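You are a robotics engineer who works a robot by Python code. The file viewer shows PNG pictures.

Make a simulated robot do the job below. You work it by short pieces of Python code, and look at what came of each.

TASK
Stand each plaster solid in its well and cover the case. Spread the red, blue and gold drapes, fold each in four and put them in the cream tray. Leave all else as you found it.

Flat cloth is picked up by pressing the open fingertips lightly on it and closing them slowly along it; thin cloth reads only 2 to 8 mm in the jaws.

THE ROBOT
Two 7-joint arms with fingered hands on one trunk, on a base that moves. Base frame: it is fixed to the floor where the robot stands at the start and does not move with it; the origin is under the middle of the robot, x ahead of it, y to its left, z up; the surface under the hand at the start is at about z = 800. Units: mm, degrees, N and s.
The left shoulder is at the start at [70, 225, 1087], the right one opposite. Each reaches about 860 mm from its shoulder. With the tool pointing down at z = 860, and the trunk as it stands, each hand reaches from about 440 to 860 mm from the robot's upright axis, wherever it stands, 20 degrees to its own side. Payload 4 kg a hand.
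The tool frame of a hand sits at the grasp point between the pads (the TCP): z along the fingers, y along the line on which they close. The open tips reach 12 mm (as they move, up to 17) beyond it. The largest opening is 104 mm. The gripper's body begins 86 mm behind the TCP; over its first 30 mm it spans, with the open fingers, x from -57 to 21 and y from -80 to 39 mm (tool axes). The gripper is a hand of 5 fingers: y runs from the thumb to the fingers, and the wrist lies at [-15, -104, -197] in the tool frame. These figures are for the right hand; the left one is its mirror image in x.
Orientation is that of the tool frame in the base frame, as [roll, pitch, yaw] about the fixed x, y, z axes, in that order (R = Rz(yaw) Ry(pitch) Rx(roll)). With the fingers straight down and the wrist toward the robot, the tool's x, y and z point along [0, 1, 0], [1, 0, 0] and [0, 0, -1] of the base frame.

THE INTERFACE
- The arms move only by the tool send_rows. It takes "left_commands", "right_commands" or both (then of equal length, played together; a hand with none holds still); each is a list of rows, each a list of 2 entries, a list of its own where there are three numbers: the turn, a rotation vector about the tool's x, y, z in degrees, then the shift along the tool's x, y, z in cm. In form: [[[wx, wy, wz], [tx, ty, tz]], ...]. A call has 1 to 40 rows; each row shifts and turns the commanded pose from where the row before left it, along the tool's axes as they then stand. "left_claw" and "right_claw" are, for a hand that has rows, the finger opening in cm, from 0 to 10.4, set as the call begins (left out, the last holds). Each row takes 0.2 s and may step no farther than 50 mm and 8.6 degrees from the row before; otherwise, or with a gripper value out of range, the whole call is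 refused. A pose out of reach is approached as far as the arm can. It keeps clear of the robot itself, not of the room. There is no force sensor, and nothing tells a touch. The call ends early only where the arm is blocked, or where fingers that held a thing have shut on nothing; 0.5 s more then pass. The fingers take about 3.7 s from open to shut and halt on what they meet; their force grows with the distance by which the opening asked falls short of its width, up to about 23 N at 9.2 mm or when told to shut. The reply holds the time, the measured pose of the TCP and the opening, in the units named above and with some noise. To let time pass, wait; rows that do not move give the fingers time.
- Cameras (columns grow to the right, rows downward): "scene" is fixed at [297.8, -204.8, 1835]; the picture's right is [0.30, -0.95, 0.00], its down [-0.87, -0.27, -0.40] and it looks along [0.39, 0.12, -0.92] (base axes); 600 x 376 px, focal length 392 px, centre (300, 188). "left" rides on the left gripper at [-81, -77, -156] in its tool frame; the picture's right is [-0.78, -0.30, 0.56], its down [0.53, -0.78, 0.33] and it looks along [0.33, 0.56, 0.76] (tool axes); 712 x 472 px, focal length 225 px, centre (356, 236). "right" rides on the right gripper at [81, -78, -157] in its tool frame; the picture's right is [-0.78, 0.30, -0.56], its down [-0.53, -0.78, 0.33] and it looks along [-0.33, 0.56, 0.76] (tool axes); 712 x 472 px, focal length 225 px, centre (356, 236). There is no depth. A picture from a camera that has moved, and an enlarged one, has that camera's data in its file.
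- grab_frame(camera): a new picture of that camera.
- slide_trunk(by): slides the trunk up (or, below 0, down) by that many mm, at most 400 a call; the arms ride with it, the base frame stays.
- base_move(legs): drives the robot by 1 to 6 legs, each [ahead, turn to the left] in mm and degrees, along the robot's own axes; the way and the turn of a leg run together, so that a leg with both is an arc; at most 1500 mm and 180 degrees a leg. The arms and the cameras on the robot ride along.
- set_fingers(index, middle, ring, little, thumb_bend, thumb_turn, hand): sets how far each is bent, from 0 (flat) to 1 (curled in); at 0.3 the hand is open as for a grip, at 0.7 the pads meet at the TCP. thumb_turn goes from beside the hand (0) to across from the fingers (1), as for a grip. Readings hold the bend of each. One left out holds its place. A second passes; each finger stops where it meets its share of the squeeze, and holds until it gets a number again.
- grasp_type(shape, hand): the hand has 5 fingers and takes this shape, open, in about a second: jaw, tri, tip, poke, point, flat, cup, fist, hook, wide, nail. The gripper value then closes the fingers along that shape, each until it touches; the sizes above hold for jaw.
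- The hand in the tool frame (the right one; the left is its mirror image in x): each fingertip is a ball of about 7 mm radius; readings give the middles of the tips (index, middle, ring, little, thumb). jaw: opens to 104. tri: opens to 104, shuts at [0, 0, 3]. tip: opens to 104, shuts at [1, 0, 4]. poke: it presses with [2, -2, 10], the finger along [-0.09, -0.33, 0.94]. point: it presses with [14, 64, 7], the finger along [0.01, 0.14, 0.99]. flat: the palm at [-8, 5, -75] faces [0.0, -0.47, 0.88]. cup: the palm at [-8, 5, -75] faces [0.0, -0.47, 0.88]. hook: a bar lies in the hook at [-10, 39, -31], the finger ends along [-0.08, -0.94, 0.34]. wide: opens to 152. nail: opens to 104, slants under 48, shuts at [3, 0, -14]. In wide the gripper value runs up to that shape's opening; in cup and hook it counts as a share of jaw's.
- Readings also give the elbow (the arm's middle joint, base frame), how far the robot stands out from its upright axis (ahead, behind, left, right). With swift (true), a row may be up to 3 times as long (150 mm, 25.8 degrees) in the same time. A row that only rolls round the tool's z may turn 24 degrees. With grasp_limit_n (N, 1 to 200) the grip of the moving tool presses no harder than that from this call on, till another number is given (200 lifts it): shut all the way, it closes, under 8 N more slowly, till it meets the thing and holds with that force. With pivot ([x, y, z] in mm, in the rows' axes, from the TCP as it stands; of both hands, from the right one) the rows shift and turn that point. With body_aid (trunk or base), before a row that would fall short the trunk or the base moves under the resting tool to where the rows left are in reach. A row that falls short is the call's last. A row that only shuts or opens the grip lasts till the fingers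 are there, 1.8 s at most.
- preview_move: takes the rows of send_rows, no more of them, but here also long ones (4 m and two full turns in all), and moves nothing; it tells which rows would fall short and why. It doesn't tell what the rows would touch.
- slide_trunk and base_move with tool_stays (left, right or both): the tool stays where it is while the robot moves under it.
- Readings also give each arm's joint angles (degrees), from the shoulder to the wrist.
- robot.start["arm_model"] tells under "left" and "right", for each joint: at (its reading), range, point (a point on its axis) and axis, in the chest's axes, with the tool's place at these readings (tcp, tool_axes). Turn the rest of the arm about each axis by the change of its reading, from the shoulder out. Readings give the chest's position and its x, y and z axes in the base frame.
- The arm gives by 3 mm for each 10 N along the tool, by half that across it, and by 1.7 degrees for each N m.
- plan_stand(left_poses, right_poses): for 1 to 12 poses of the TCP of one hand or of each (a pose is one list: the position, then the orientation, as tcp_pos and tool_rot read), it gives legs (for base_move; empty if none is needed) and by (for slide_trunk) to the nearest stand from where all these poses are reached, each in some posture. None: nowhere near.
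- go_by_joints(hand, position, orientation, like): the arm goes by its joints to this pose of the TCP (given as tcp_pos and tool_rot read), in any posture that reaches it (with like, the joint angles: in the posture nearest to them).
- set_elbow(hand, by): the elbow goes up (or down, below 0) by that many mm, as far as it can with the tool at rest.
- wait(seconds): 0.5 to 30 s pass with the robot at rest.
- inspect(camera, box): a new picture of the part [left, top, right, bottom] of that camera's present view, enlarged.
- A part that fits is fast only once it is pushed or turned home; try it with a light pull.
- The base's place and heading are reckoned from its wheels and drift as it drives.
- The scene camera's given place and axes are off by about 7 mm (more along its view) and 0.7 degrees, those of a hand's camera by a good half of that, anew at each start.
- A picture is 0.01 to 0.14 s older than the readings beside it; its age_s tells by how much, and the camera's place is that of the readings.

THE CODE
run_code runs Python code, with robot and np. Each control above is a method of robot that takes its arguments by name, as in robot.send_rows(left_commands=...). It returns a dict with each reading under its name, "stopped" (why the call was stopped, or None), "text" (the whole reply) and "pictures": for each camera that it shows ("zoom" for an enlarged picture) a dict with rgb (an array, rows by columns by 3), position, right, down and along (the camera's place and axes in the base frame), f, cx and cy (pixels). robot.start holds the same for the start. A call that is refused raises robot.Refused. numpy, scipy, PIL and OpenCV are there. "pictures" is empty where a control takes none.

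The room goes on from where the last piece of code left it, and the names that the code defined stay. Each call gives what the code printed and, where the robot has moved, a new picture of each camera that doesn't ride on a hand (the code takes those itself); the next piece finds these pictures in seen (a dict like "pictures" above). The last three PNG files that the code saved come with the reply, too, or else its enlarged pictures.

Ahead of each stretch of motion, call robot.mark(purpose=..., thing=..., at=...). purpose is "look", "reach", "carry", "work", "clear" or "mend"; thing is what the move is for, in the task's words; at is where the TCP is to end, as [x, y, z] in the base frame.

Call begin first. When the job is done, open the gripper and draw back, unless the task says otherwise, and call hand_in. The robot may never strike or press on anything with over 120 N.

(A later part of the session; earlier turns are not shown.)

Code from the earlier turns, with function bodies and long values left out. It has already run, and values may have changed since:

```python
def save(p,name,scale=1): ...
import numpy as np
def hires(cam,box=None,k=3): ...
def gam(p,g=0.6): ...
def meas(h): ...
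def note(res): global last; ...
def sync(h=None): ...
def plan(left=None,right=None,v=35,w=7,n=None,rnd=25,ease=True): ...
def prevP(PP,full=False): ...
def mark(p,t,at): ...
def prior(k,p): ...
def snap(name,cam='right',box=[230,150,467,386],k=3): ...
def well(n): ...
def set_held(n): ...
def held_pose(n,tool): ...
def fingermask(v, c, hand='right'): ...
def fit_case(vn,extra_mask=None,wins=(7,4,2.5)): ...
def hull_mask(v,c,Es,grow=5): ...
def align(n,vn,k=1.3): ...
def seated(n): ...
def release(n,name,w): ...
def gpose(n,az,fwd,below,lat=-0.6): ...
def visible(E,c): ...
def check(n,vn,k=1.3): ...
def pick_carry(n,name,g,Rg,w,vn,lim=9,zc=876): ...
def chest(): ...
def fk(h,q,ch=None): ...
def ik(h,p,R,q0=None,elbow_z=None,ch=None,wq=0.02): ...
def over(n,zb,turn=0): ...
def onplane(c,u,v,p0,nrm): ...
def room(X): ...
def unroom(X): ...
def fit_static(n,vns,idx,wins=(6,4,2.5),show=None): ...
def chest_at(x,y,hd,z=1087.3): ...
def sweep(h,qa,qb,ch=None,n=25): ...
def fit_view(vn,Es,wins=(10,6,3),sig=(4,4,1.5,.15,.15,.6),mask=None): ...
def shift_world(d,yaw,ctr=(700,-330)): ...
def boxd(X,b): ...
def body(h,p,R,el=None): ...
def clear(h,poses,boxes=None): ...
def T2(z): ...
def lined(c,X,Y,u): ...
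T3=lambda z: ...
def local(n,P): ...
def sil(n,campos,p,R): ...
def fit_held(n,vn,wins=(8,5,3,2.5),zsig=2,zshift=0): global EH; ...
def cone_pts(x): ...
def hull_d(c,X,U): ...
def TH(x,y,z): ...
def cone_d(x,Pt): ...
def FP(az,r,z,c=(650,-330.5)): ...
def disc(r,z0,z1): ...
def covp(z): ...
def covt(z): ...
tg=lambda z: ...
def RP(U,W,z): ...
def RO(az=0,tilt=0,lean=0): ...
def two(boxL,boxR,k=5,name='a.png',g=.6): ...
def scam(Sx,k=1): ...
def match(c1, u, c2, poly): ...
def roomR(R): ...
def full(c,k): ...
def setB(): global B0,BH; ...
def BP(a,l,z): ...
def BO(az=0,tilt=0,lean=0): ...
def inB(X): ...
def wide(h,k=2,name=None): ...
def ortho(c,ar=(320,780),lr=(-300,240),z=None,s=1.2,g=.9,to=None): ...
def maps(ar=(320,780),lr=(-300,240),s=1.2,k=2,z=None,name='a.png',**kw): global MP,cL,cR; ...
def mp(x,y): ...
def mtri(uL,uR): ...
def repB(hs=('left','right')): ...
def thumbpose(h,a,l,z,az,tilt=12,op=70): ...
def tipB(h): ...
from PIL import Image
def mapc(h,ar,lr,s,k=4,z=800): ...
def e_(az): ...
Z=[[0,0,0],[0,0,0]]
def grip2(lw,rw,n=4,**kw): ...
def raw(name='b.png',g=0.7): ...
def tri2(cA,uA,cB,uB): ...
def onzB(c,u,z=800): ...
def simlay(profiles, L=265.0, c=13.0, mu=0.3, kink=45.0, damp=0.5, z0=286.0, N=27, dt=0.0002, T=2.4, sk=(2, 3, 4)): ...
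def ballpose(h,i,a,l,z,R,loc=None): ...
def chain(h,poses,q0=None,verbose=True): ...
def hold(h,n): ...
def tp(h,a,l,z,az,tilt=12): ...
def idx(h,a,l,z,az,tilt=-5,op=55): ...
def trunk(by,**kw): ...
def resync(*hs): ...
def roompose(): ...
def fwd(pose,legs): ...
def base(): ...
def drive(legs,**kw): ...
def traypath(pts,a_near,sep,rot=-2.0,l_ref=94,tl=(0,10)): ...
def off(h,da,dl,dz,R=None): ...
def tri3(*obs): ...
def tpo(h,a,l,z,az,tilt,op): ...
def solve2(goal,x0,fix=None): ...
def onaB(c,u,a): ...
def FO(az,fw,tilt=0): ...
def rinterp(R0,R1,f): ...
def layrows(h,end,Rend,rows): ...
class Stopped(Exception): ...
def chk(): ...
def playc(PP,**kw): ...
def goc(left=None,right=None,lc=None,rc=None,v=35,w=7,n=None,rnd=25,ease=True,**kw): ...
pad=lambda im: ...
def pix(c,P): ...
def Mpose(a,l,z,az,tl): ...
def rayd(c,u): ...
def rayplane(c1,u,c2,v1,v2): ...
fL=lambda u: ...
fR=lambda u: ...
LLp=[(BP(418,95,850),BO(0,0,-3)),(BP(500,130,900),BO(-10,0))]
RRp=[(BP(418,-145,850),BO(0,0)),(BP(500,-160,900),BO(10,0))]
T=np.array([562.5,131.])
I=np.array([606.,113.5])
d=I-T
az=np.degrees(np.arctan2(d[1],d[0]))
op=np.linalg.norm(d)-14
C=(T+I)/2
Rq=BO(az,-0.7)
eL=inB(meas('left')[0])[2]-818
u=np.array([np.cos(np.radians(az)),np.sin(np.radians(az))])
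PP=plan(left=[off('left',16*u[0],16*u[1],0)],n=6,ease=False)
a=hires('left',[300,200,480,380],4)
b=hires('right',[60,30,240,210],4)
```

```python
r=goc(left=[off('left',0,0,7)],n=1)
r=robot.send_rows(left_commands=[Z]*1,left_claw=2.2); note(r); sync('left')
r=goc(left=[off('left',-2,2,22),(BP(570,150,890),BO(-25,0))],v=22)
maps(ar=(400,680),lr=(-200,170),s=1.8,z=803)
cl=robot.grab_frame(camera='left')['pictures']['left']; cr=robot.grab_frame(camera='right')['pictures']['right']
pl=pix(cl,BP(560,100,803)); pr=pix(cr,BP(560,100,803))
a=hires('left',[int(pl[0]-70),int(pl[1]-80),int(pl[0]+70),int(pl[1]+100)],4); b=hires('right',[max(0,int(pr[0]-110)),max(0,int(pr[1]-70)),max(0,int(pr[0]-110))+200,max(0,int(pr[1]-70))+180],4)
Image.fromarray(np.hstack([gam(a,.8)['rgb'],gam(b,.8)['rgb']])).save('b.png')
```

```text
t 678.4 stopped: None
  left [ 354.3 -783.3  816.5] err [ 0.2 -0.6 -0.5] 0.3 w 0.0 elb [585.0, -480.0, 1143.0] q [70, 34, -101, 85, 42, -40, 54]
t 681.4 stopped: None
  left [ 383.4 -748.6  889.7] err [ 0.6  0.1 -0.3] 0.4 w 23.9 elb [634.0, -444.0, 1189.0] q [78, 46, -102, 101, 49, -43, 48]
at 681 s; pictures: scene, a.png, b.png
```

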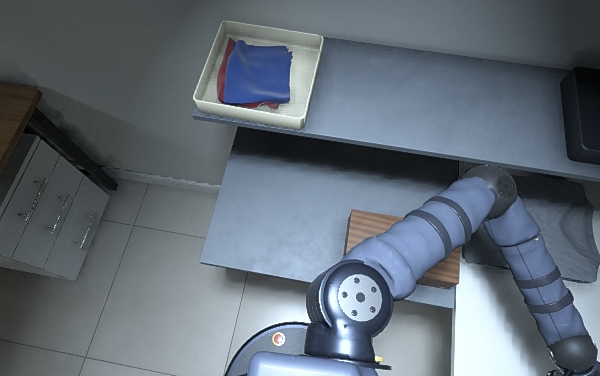

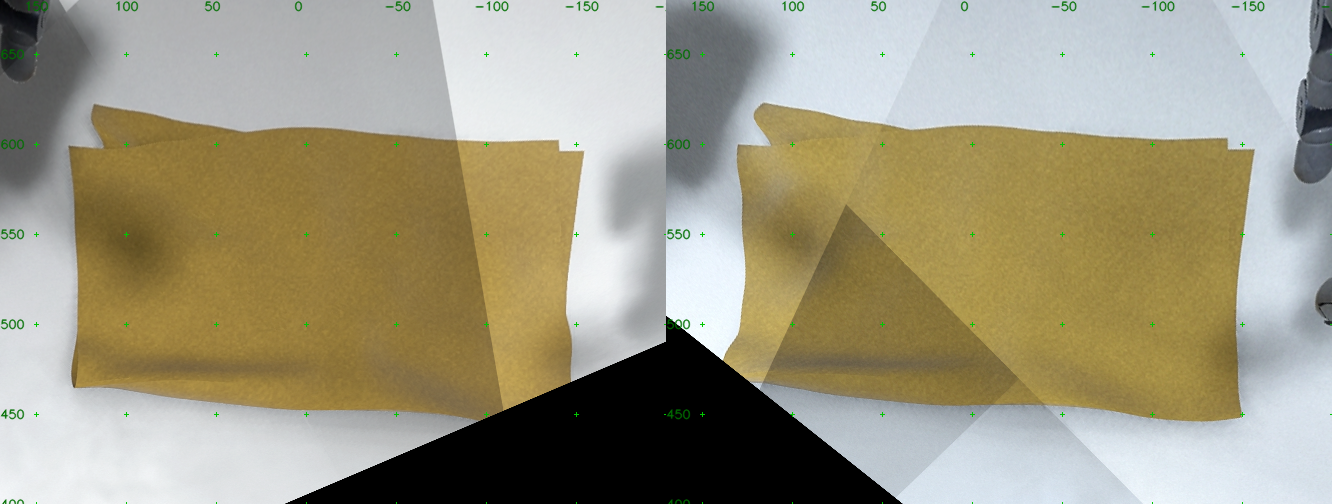

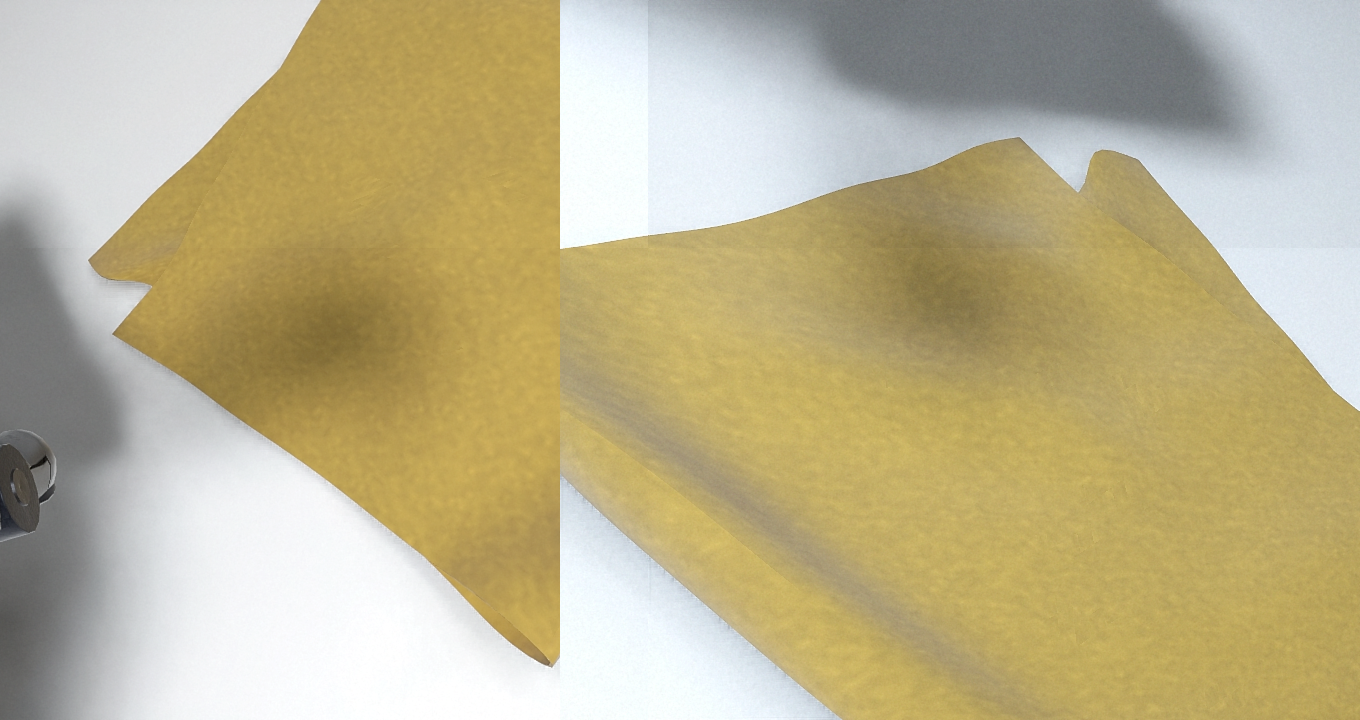

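```python
resync()
rot=-2.4
nearP=np.array([473.,-5.7]); farP=np.array([586.,-10.4])
RRp=[(BP(478,-90,905),BO(50,0)),(BP(nearP[0],nearP[1],865),BO(90+rot,-0.7))]
LLp=[(BP(590,80,905),BO(-62,0)),(BP(farP[0],farP[1],865),BO(-90+rot,-0.7))]
chain('left',LLp+[(BP(farP[0],farP[1],811),BO(-90+rot,-0.7))]); chain('right',RRp+[(BP(nearP[0],nearP[1],811),BO(90+rot,-0.7))])
PP=plan(left=LLp,right=RRp,v=25,w=7); print(prevP(PP))
```

```text
left [590.  80. 905.] err 0.0 [ 72.  35. -87.  83.  87. -45. -18.] elbow [ 339.  396. 1158.]
   left [586. -10. 865.] err 0.0 [ 67.  15. -81.  58. 101. -59. -60.] elbow [ 371.  287. 1121.]
   left [586. -10. 811.] err 0.0 [ 62.  11. -81.  50. 101. -57. -68.] elbow [ 364.  266. 1096.]
   right [478. -90. 905.] err 0.0 [  83.   45. -109.  114.   54.  -38.   35.] elbow [ 313. -450. 1210.]
   right [473.  -6. 865.] err 0.0 [ 72.  30. -97.  94.  90. -42. -30.] elbow [ 350. -375. 1149.]
   right [473.  -6. 811.] err 0.0 [ 66.  27. -98.  87.  90. -38. -35.] elbow [ 345. -363. 1120.]
preview 14 rows: every row is in reach
True
at 681 s; pictures: scene
```

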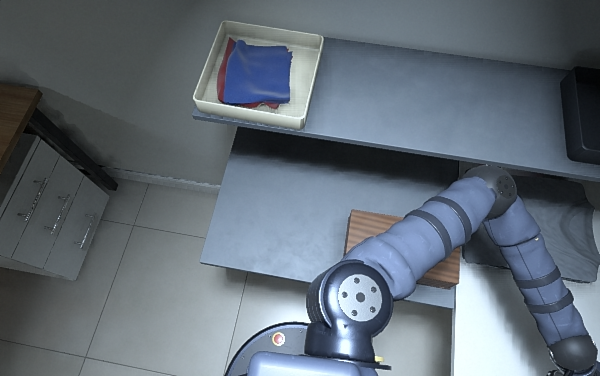

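```python
RRp+=[(BP(nearP[0],nearP[1],826),BO(90+rot,-0.7))]; LLp+=[(BP(farP[0],farP[1],826),BO(-90+rot,-0.7))]
PP=plan(left=LLp,right=RRp,v=25,w=7,rnd=12); assert prevP(PP)
mark('reach','gold drape: second fold',BP(nearP[0],nearP[1],812))
r=playc(PP,lc=44,rc=44); repB(); print(tipB('left'),tipB('right'))
maps(ar=(400,680),lr=(-200,170),s=1.8,z=803)
```

```text
preview 15 rows: every row is in reach
t 684.9 stopped: None
  left [ 226.9 -789.7  825.3] err [ 0.  -0.1 -0.7] 0.3 w 44.6 elb [476.0, -537.0, 1125.0] q [68, 13, -92, 53, 112, -52, -67]
  right [ 213.7 -676.4  825.2] err [-0.2  0.9 -0.8] 0.3 w 43.6 elb [-148.0, -627.0, 1173.0] q [78, 26, -113, 90, 100, -29, -36]
  left B [586.1 -10.4 825.3] err [ 0.1 -0.  -0.7] w 44.6 elbow room [ 403. -593. 1125.] q [68, 13, -92, 53, 112, -52, -67]
  right B [472.1  -5.7 825.2] err [-0.9 -0.  -0.8] w 43.6 elbow room [-227. -603. 1173.] q [78, 26, -113, 90, 100, -29, -36]
[[584.9 -39.4 820.4]
 [587.3  19.4 822. ]] [[473.4  23.1 821.1]
 [471.1 -35.7 822.4]]
at 685 s; pictures: scene, a.png
```

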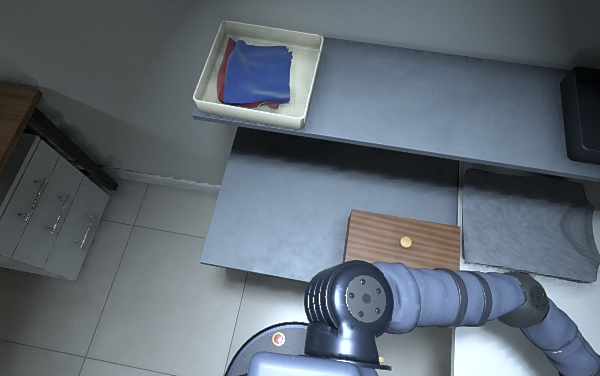

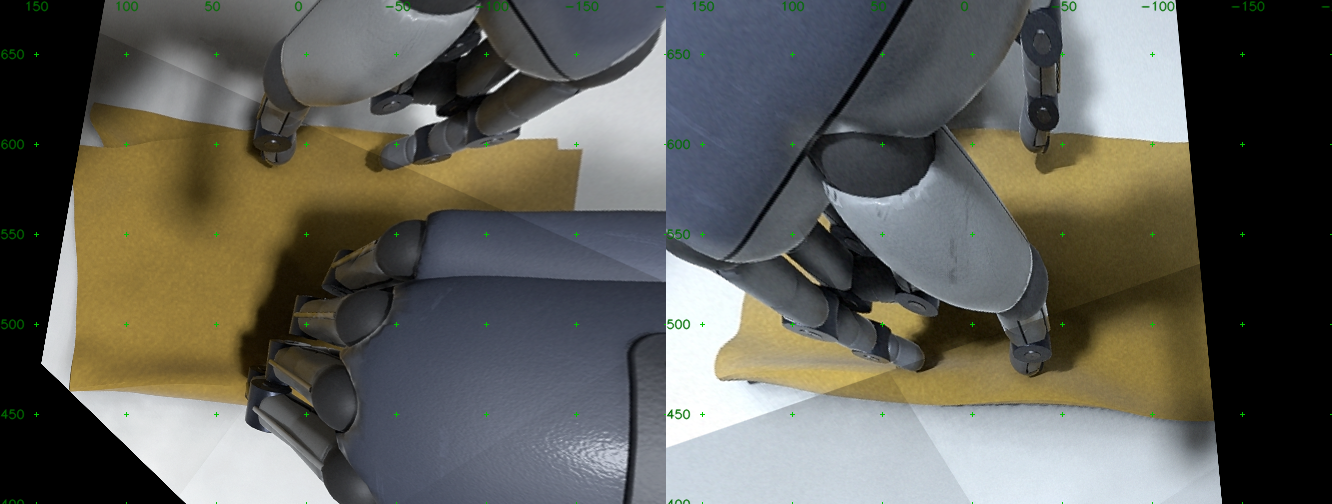

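```python
mark('work','gold drape: second fold',BP(nearP[0],nearP[1],812))
r=goc(left=[(BP(farP[0],farP[1],811.2),BO(-90+rot,-0.5))],right=[(BP(nearP[0]+1,nearP[1],811.2),BO(90+rot,-0.5))],v=7)
repB(); print(tipB('left'),tipB('right'))
r=grip2(0,0,3,grasp_limit_n=13)
repB(); print(tipB('left'),tipB('right'))
maps(ar=(400,680),lr=(-200,170),s=1.8,z=803)
a=hires('left',[310,200,470,340],4); b=hires('right',[262,220,422,360],4)
Image.fromarray(np.hstack([gam(a,.6)['rgb'],gam(b,.6)['rgb']])).save('b.png')
```

```text
t 686.3 stopped: None
  left [ 226.1 -789.7  812.7] err [-0.8 -0.1  1.5] 0.4 w 44.8 elb [470.0, -535.0, 1116.0] q [67, 12, -92, 50, 112, -52, -69]
  right [ 215.2 -678.   812.7] err [1.2 0.3 1.5] 0.3 w 43.7 elb [-143.0, -627.0, 1165.0] q [76, 25, -114, 88, 102, -28, -37]
  left B [586.  -11.2 812.7] err [-0.  -0.8  1.5] w 44.8 elbow room [ 398. -591. 1116.] q [67, 12, -92, 50, 112, -52, -69]
  right B [473.9  -4.5 812.7] err [-0.1  1.2  1.5] w 43.7 elbow room [-222. -604. 1165.] q [76, 25, -114, 88, 102, -28, -37]
[[584.8 -40.2 807.9]
 [587.1  18.6 809.3]] [[475.3  24.3 808.6]
 [472.8 -34.5 809.9]]
stopped None
  left B [585.3 -11.4 813.5] err [-0.7 -1.   2.3] w 0.0 elbow room [ 398. -591. 1117.] q [67, 12, -92, 51, 112, -52, -69]
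  right B [474.   -4.1 813.4] err [-0.   1.6  2.2] w 0.0 elbow room [-222. -604. 1165.] q [77, 25, -114, 88, 102, -28, -37]
[[583.7 -19.7 808.4]
 [585.8  -2.6 810. ]] [[472.4  -0.7 809.4]
 [473.2 -15.  809.6]]
at 690 s; pictures: scene, a.png, b.png
```

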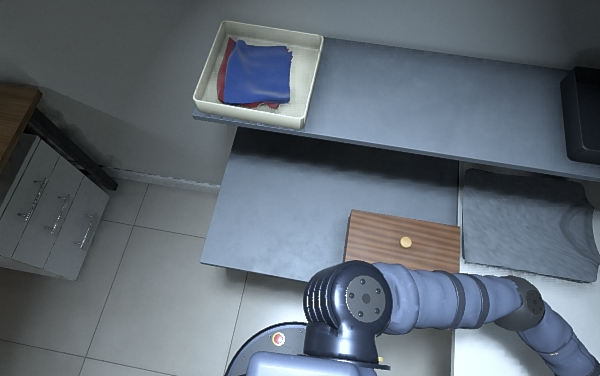

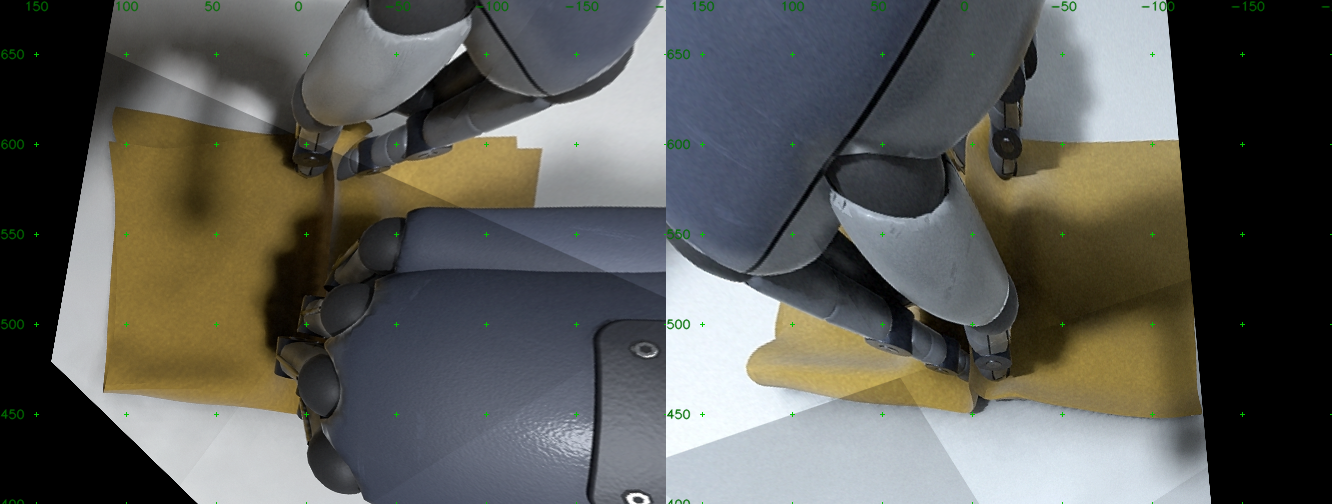

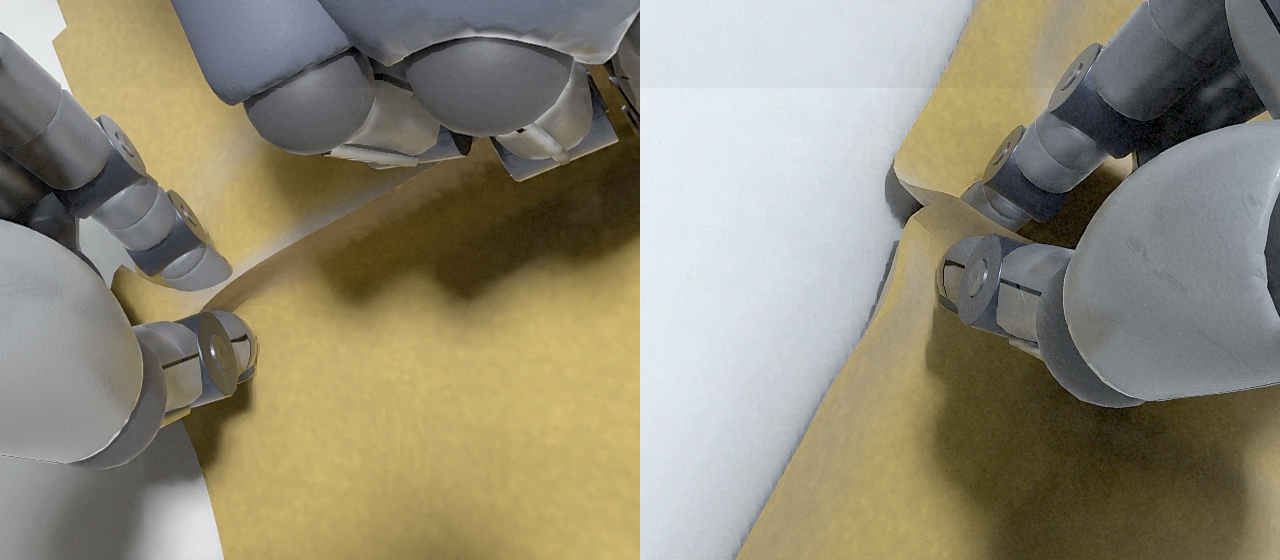

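```python
mark('carry','gold drape to the cream tray',BP(500,-45,1315))
r=goc(left=[(BP(586,-10,885),BO(-90+rot,0))],right=[(BP(474,-6,885),BO(90+rot,0))],v=14)
repB(); raw('b.png',0.6)
a=hires('left',[310,170,530,400],3); b=hires('right',[230,190,450,420],3)
Image.fromarray(np.hstack([gam(a,.6)['rgb'],gam(b,.6)['rgb']])).save('a.png')
```

```text
t 691.7 stopped: None
  left [ 227.  -789.2  884.9] err [-0.3  0.3 -0.1] 0.5 w 0.0 elb [499.0, -539.0, 1156.0] q [74, 17, -92, 62, 112, -54, -60]
  right [ 213.6 -678.4  883.9] err [-0.1 -0.1 -1.1] 0.4 w 0.0 elb [-161.0, -630.0, 1210.0] q [85, 28, -112, 96, 102, -32, -32]
  left B [585.6 -10.2 884.9] err [-0.4 -0.2 -0.1] w 0.0 elbow room [ 426. -598. 1156.] q [74, 17, -92, 62, 112, -54, -60]
  right B [474.1  -6.1 883.9] err [ 0.1 -0.1 -1.1] w 0.0 elbow room [-240. -604. 1210.] q [85, 28, -112, 96, 102, -32, -32]
at 692 s; pictures: scene, b.png, a.png
```

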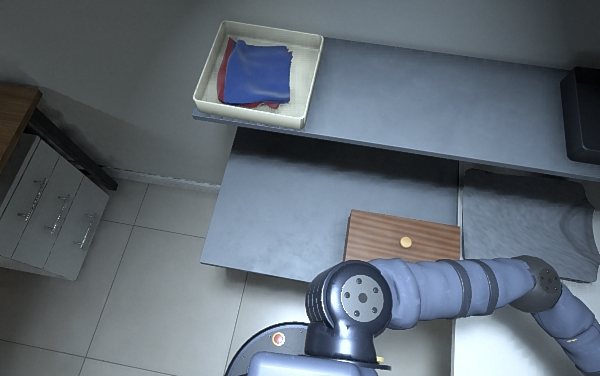

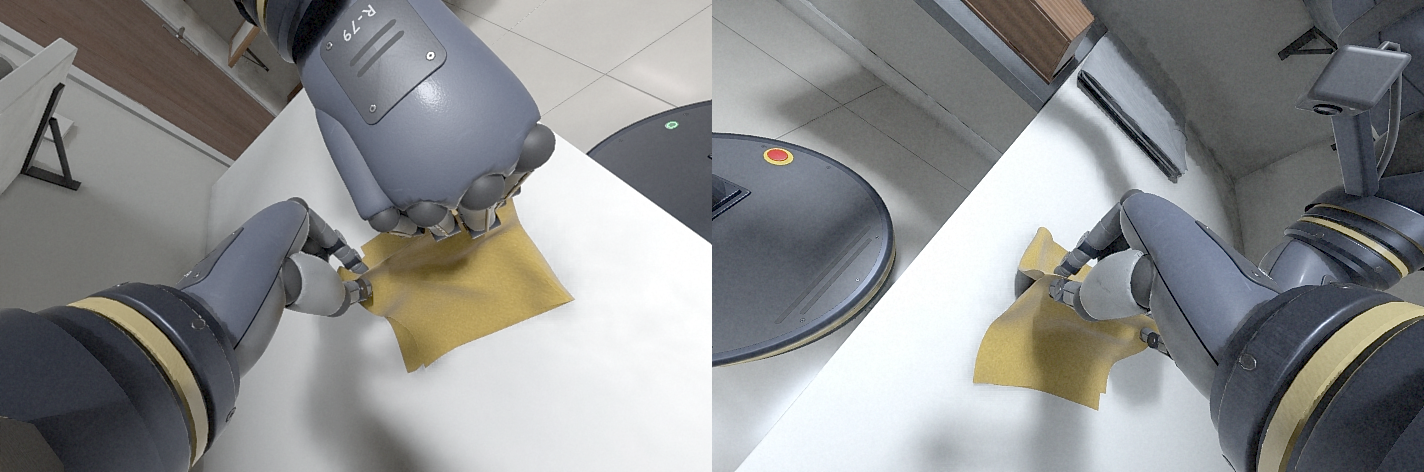

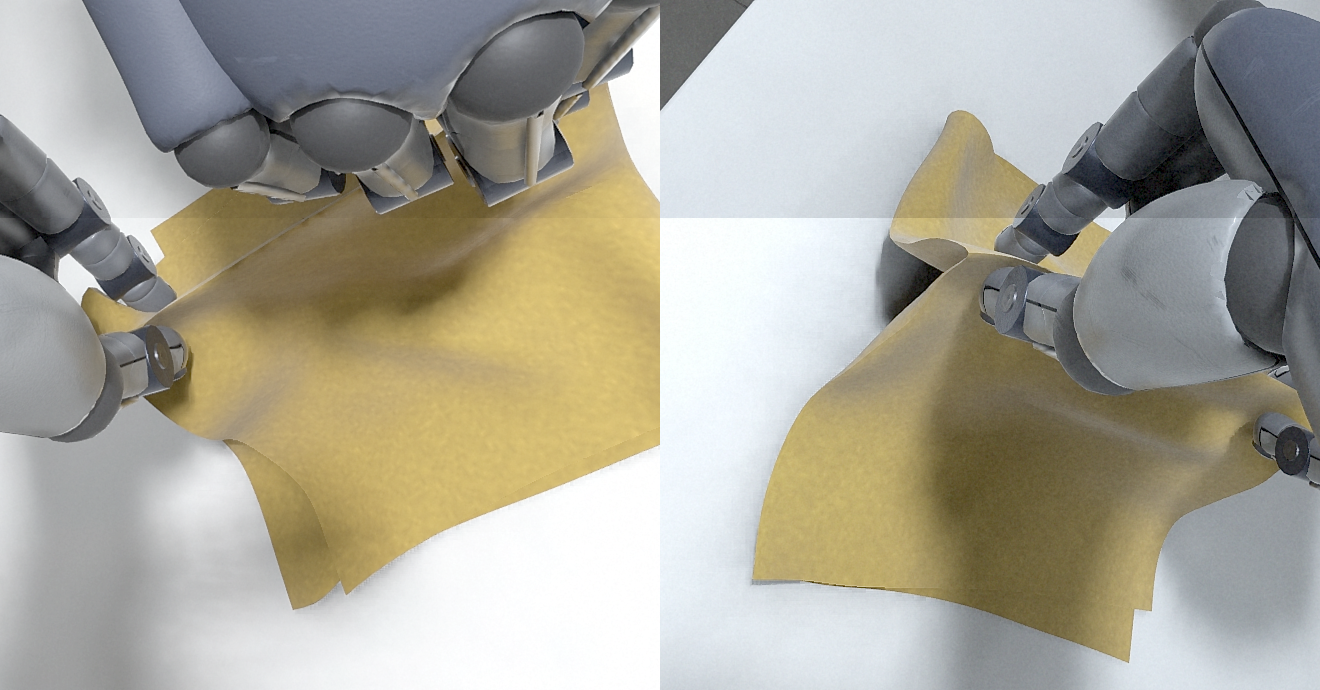

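```python
r=trunk(195); resync()
LLp=[(BP(621,-45,1308),BO(-90,0))]; RRp=[(BP(509,-45,1308),BO(90,0))]
PP=plan(left=LLp,right=RRp,v=25); assert prevP(PP)
r=playc(PP); repB()
print(fwd(roompose(),[[-90,88.2],[178,0]]))
a=hires('left',[310,170,530,400],3); b=hires('right',[230,190,480,420],3)
Image.fromarray(np.hstack([gam(a,.6)['rgb'],gam(b,.6)['rgb']])).save('a.png')
```

```text
trunk 196.0 None [-935.0, 5.0]
preview 12 rows: every row is in reach
t 697.4 stopped: None
  left [ 198.6 -829.6 1307.7] err [ 0.4 -0.  -0.3] 0.4 w 0.0 elb [461.0, -564.0, 1468.0] q [95, 10, -86, 52, 119, -72, -50]
  right [ 179.3 -719.  1308. ] err [-1.4 -0.   0. ] 0.4 w 0.0 elb [-201.0, -612.0, 1500.0] q [103, 36, -97, 95, 122, -59, -38]
  left B [ 621.1  -44.6 1307.7] err [ 0.1  0.4 -0.3] w 0.0 elbow room [ 385. -618. 1468.] q [95, 10, -86, 52, 119, -72, -50]
  right B [ 508.8  -46.4 1308. ] err [-0.2 -1.4  0. ] w 0.0 elbow room [-278. -581. 1500.] q [103, 36, -97, 95, 122, -59, -38]
[ 237.2 -169.5   -0.1]
at 698 s; pictures: scene, a.png
```

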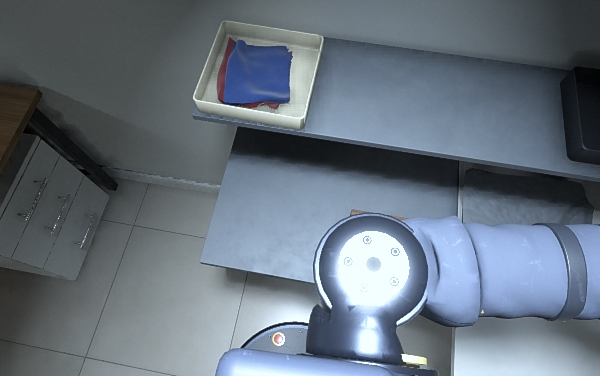

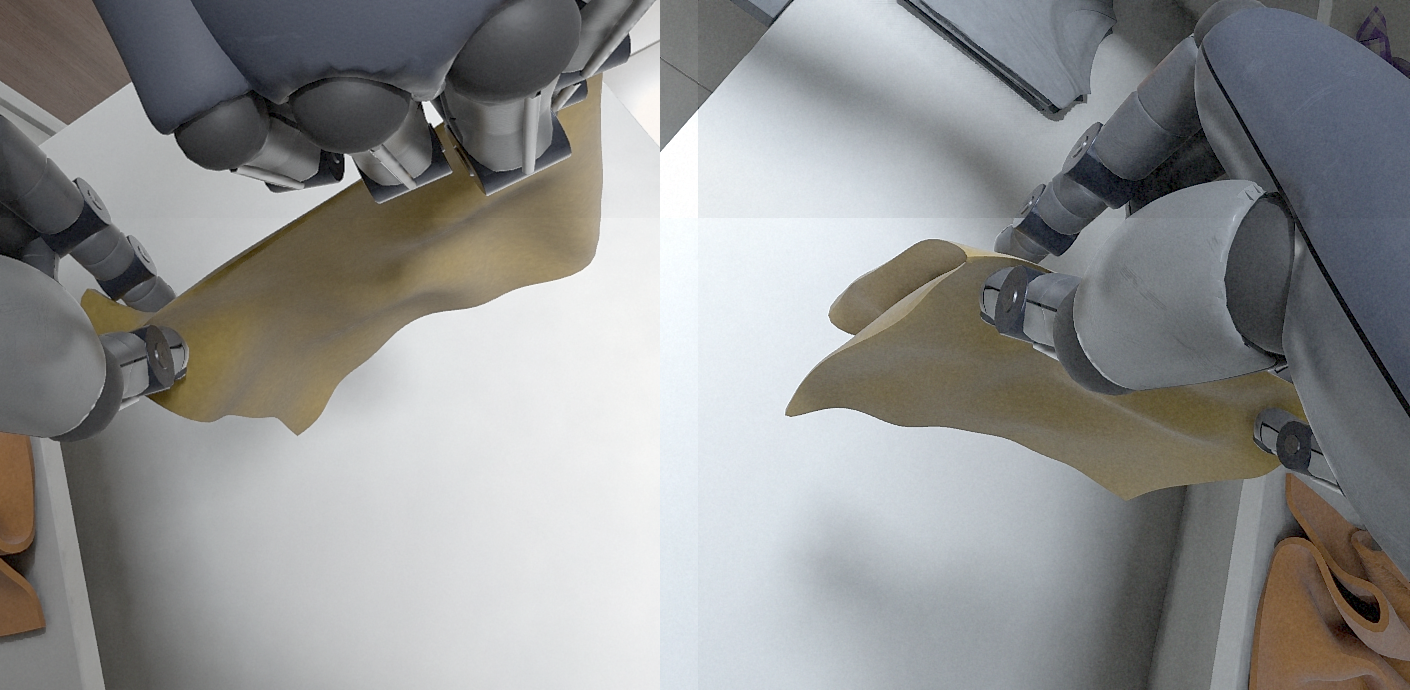

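```python
r=drive([[-85,85.0],[170,0]])
repB()
maps(ar=(400,740),lr=(-160,260),s=1.5,z=1184)
a=hires('left',[310,170,560,472],3); b=hires('right',[230,130,480,432],3)
Image.fromarray(np.hstack([gam(a,.6)['rgb'],gam(b,.6)['rgb']])).save('b.png')
```

```text
base room [ 234.6 -179.4    0. ] -1.8
drive None [ 234.6 -179.4   -1.8]
  left B [ 622.2  -38.  1306.5] err [ 0.  0. -1.] w 0.0 elbow room [ 639.   72. 1468.] q [95, 10, -86, 53, 118, -72, -49]
  right B [ 509.7  -40.1 1306.5] err [ 0.  0. -1.] w 0.0 elbow room [ 565. -589. 1500.] q [103, 36, -97, 95, 122, -59, -38]
at 704 s; pictures: scene, a.png, b.png
```

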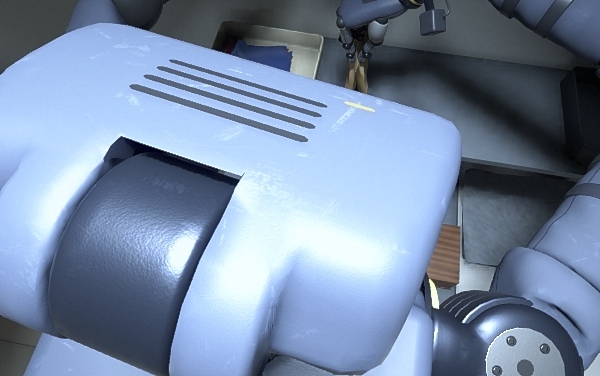

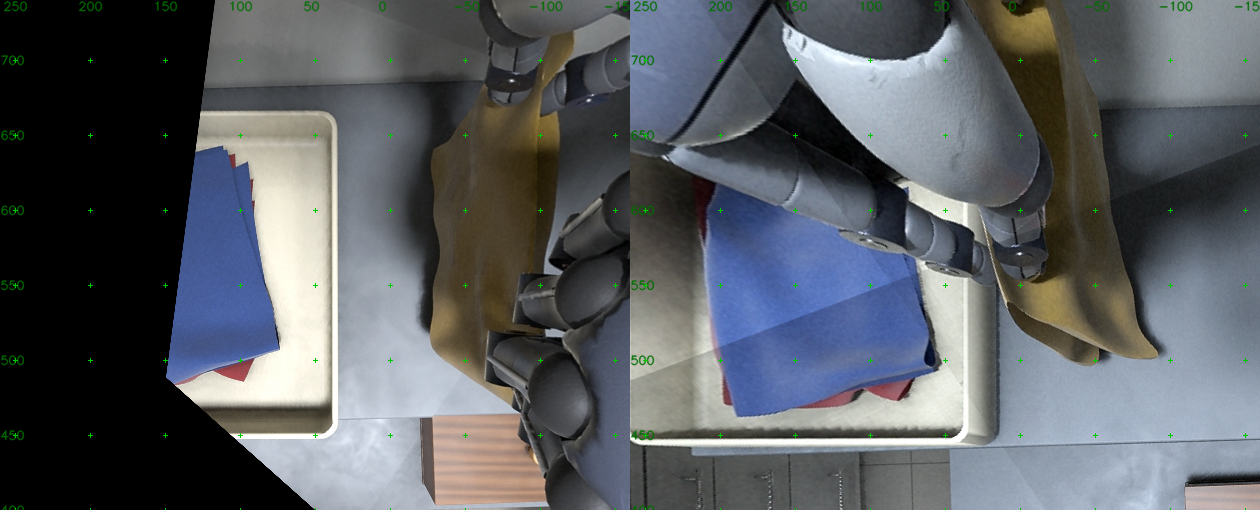

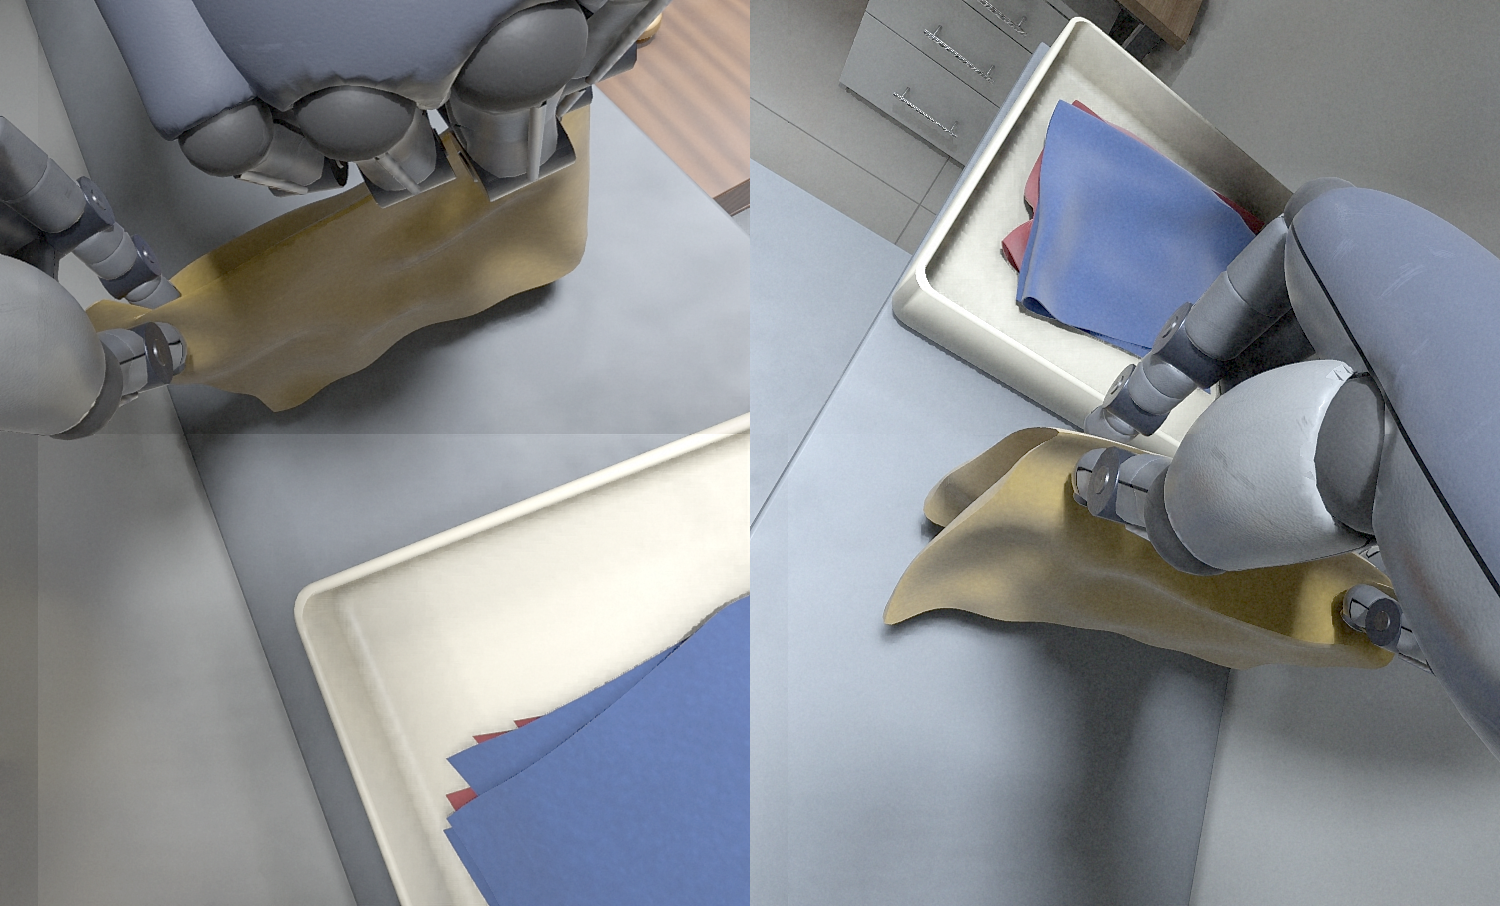

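```python
print('left half near corner',tri3((a,(572,268)),(b,(182,515))))
print('blue near-right corner',tri3((a,(742,597)),(b,(280,300))))
for z in (1160,1175,1190): print(z,onzB(a,(275,411),z),onzB(a,(572,268),z),onzB(b,(182,515),z),onzB(b,(136,623),z),onzB(b,(480,668),z))
cl=robot.grab_frame(camera='left')['pictures']['left']
print(onzB(a,(447,758),1145),onzB(a,(444,829),1150))
```

```text
left half near corner (array([ 509.4,  -41.2, 1143.7]), [0.4, 0.4])
blue near-right corner (array([ 517.6,   81.3, 1143.6]), [13.1, 13.1])
1160 [ 646.2  -38.8 1160. ] [ 510.7  -37.  1160. ] [ 505.5  -45.4 1160. ] [ 507.9  -91.  1160. ] [ 687.8  -47.4 1160. ]
1175 [ 641.  -35. 1175.] [ 512.2  -33.3 1175. ] [ 501.6  -49.  1175. ] [ 503.9  -92.4 1175. ] [ 674.9  -50.9 1175. ]
1190 [ 635.8  -31.2 1190. ] [ 513.7  -29.6 1190. ] [ 497.8  -52.7 1190. ] [ 499.9  -93.8 1190. ] [ 662.1  -54.5 1190. ]
[ 642.7   93.7 1145. ] [ 652.6  110.5 1150. ]
at 704 s; pictures: none, as the robot has not moved
```

```python
pts=[(-15,1286),(37,1270),(85,1249),(125,1227),(160,1207),(182,1193),(193,1187)]
LL,RR=traypath(pts,498,112.3,rot=0.0,l_ref=150)
PP=plan(left=LL,right=RR,v=16); assert prevP(PP)
mark('carry','gold drape into the cream tray',RR[-1][0])
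r=playc(PP); repB()
maps(ar=(420,700),lr=(0,300),s=2.0,z=1168)
raw('b.png')
```

```text
preview 19 rows: every row is in reach
t 708.7 stopped: None
  left [ 841.7  103.7 1187.4] err [-2.5 -0.   0.4] 0.1 w 0.0 elb [540.0, 308.0, 1382.0] q [77, 40, -80, 63, 126, -72, -77]
  right [ 730.3   92.8 1187.1] err [-2.1  0.   0.1] 0.3 w 0.0 elb [671.0, -303.0, 1449.0] q [93, -2, -104, 72, 114, -43, -26]
  left B [ 607.9  193.2 1187.4] err [-2.4  0.2  0.4] w 0.0 elbow room [ 575.  236. 1382.] q [77, 40, -80, 63, 126, -72, -77]
  right B [ 495.9  193.2 1187.1] err [-2.1  0.2  0.1] w 0.0 elbow room [ 627. -386. 1449.] q [93, -2, -104, 72, 114, -43, -26]
at 709 s; pictures: scene, a.png, b.png
```

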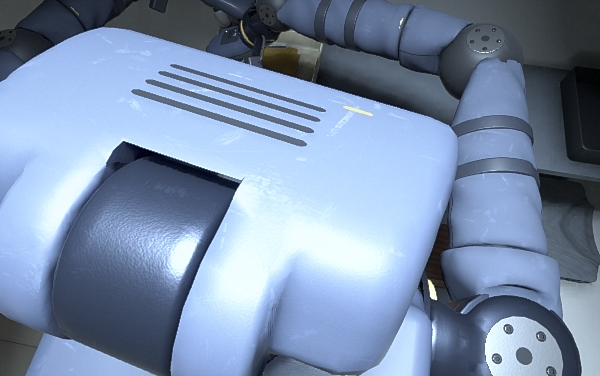

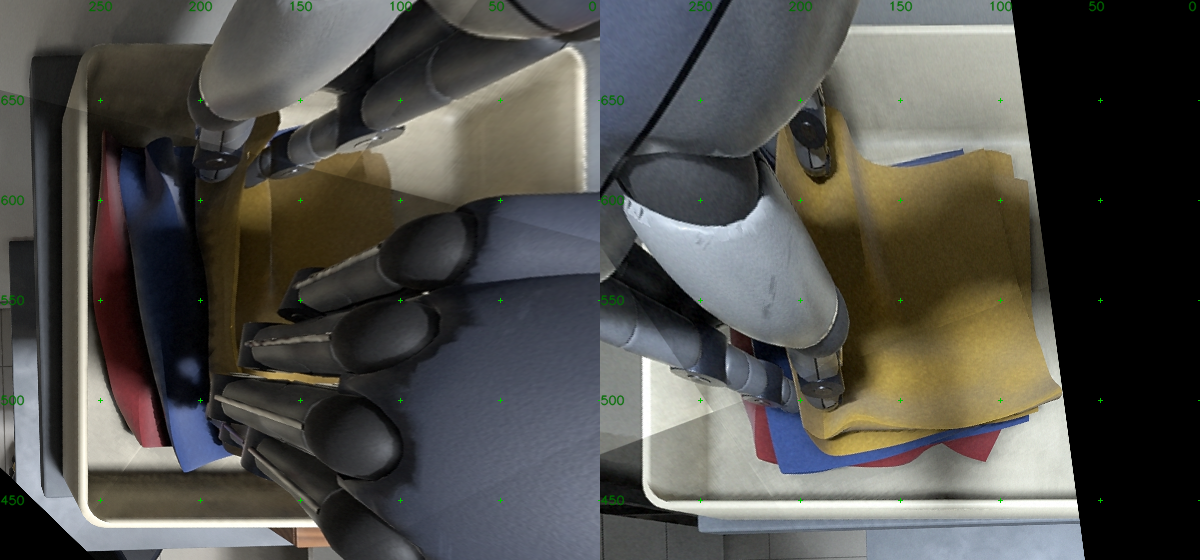

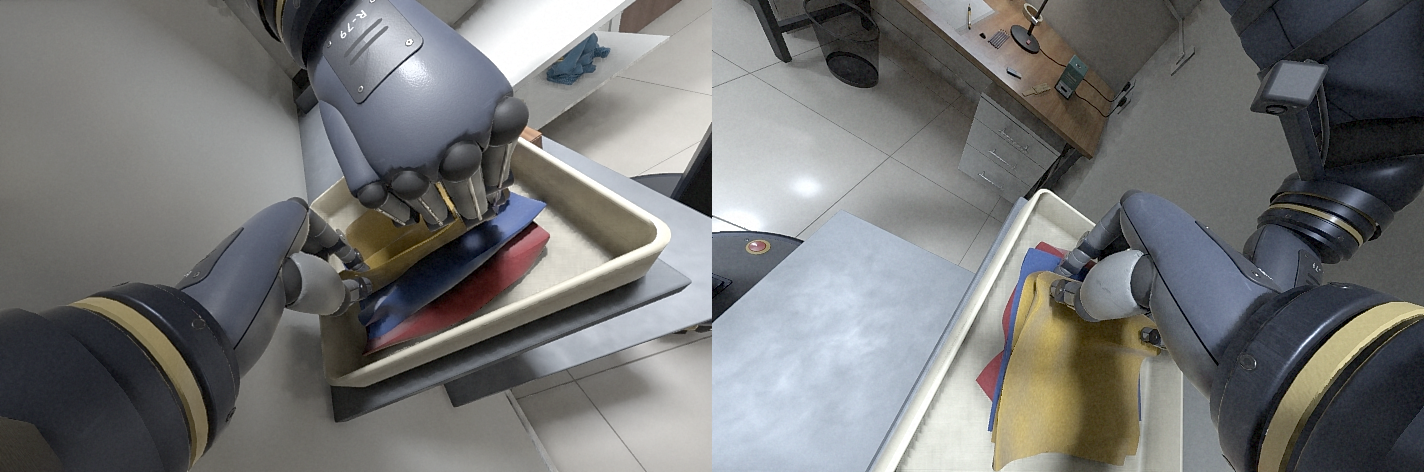

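```python
mark('clear','gold drape',off('right',0,0,95)[0])
r=goc(left=[off('left',2,5,2)],right=[off('right',2,5,2)],n=1)
r=grip2(30,30,3)
r=goc(left=[off('left',0,4,30),off('left',0,-5,95)],right=[off('right',0,4,30),off('right',0,-5,95)],v=22)
repB()
maps(ar=(420,700),lr=(0,300),s=2.0,z=1165)
a=hires('left',[340,200,620,420],3); b=hires('right',[200,220,420,440],3)
Image.fromarray(np.hstack([gam(a,.6)['rgb'],gam(b,.6)['rgb']])).save('b.png')
```

```text
t 709.9 stopped: None
  left [ 842.8  109.4 1189.4] err [-2.9  0.5  0.4] 0.1 w 0.0 elb [540.0, 307.0, 1386.0] q [77, 40, -80, 62, 126, -73, -78]
  right [ 731.2   98.5 1189.5] err [-2.7  0.6  0.5] 0.2 w 0.0 elb [671.0, -297.0, 1443.0] q [91, -3, -102, 70, 110, -45, -26]
stopped None
t 713.2 stopped: None
  left [ 843.9  104.1 1284.7] err [-2.2  0.2  0.7] 0.1 w 32.2 elb [544.0, 310.0, 1428.0] q [87, 41, -79, 63, 128, -79, -70]
  right [ 731.2   92.7 1284.9] err [-3.2 -0.3  0.9] 0.2 w 32.0 elb [671.0, -308.0, 1469.0] q [95, -1, -89, 72, 107, -57, -21]
  left B [ 610.1  193.4 1284.7] err [-2.2  0.4  0.7] w 32.2 elbow room [ 579.  238. 1428.] q [87, 41, -79, 63, 128, -79, -70]
  right B [ 496.8  193.  1284.9] err [-3.2  0.   0.9] w 32.0 elbow room [ 626. -391. 1469.] q [95, -1, -89, 72, 107, -57, -21]
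at 713 s; pictures: scene, a.png, b.png
```

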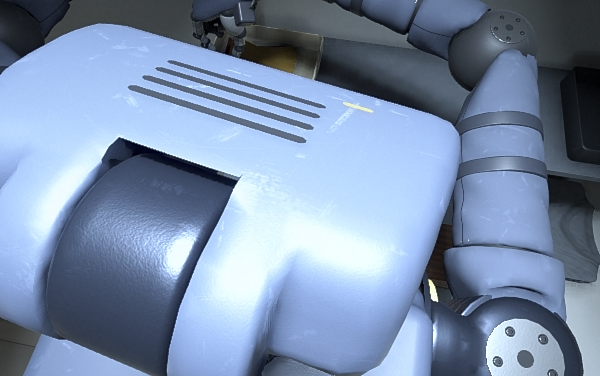

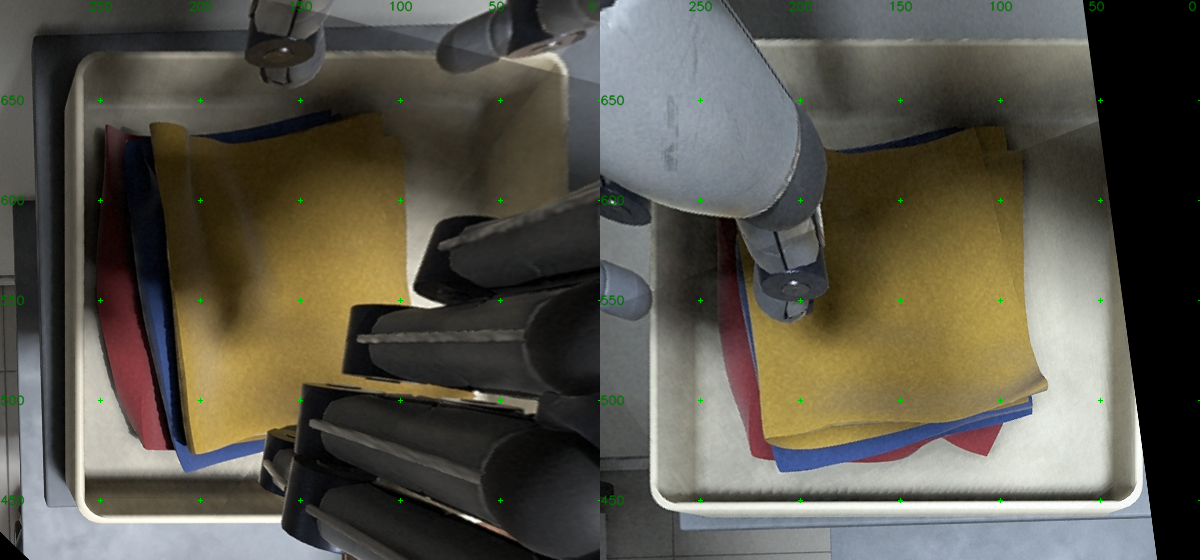

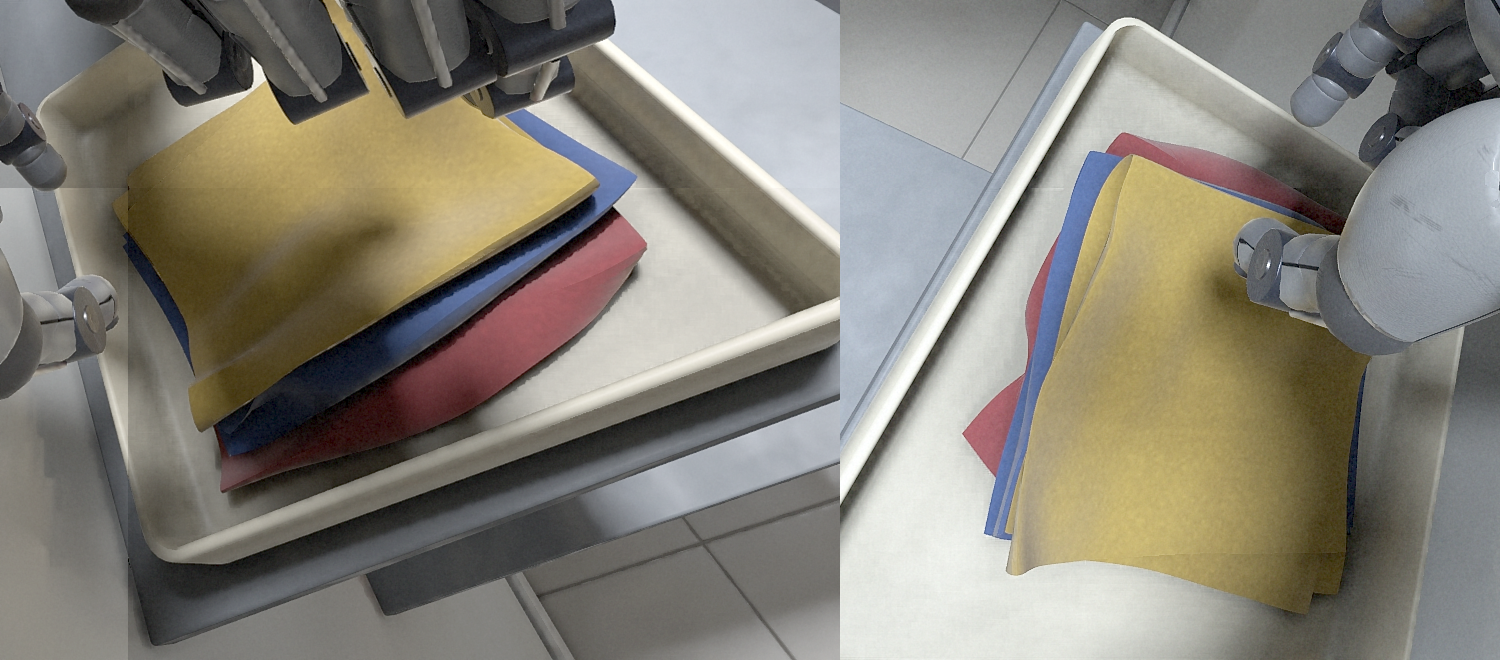

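```python
print('gold crease near',tri3((a,(597,183)),(b,(292,155))),'gold c1',tri3((a,(129,170)),(b,(468,614))),'gold c2',tri3((a,(113,204)),(b,(497,594))))
print('blue crease near',tri3((a,(637,177)),(b,(250,152))),'red crease near',tri3((a,(647,245)),(b,(283,132))))
a2=hires('left',[365,240,425,320],10); b2=hires('right',[320,370,390,440],11)
H=max(a2['rgb'].shape[0],b2['rgb'].shape[0]);pad=lambda im:np.pad(im,((0,H-im.shape[0]),(0,0),(0,0)))
Image.fromarray(np.hstack([pad(gam(a2,.5)['rgb']),pad(gam(b2,.6)['rgb'])])).save('a.png')
```

```text
gold crease near (array([ 478. ,  208.6, 1181.9]), [4.1, 4.1]) gold c1 (array([ 632.6,   87.4, 1153.5]), [0.7, 0.7]) gold c2 (array([ 649.8,   96.3, 1147.4]), [0.6, 0.6])
blue crease near (array([ 465.4,  206.5, 1166.5]), [4.3, 4.3]) red crease near (array([ 475.1,  223.6, 1159.6]), [4.5, 4.5])
at 713 s; pictures: a.png
```

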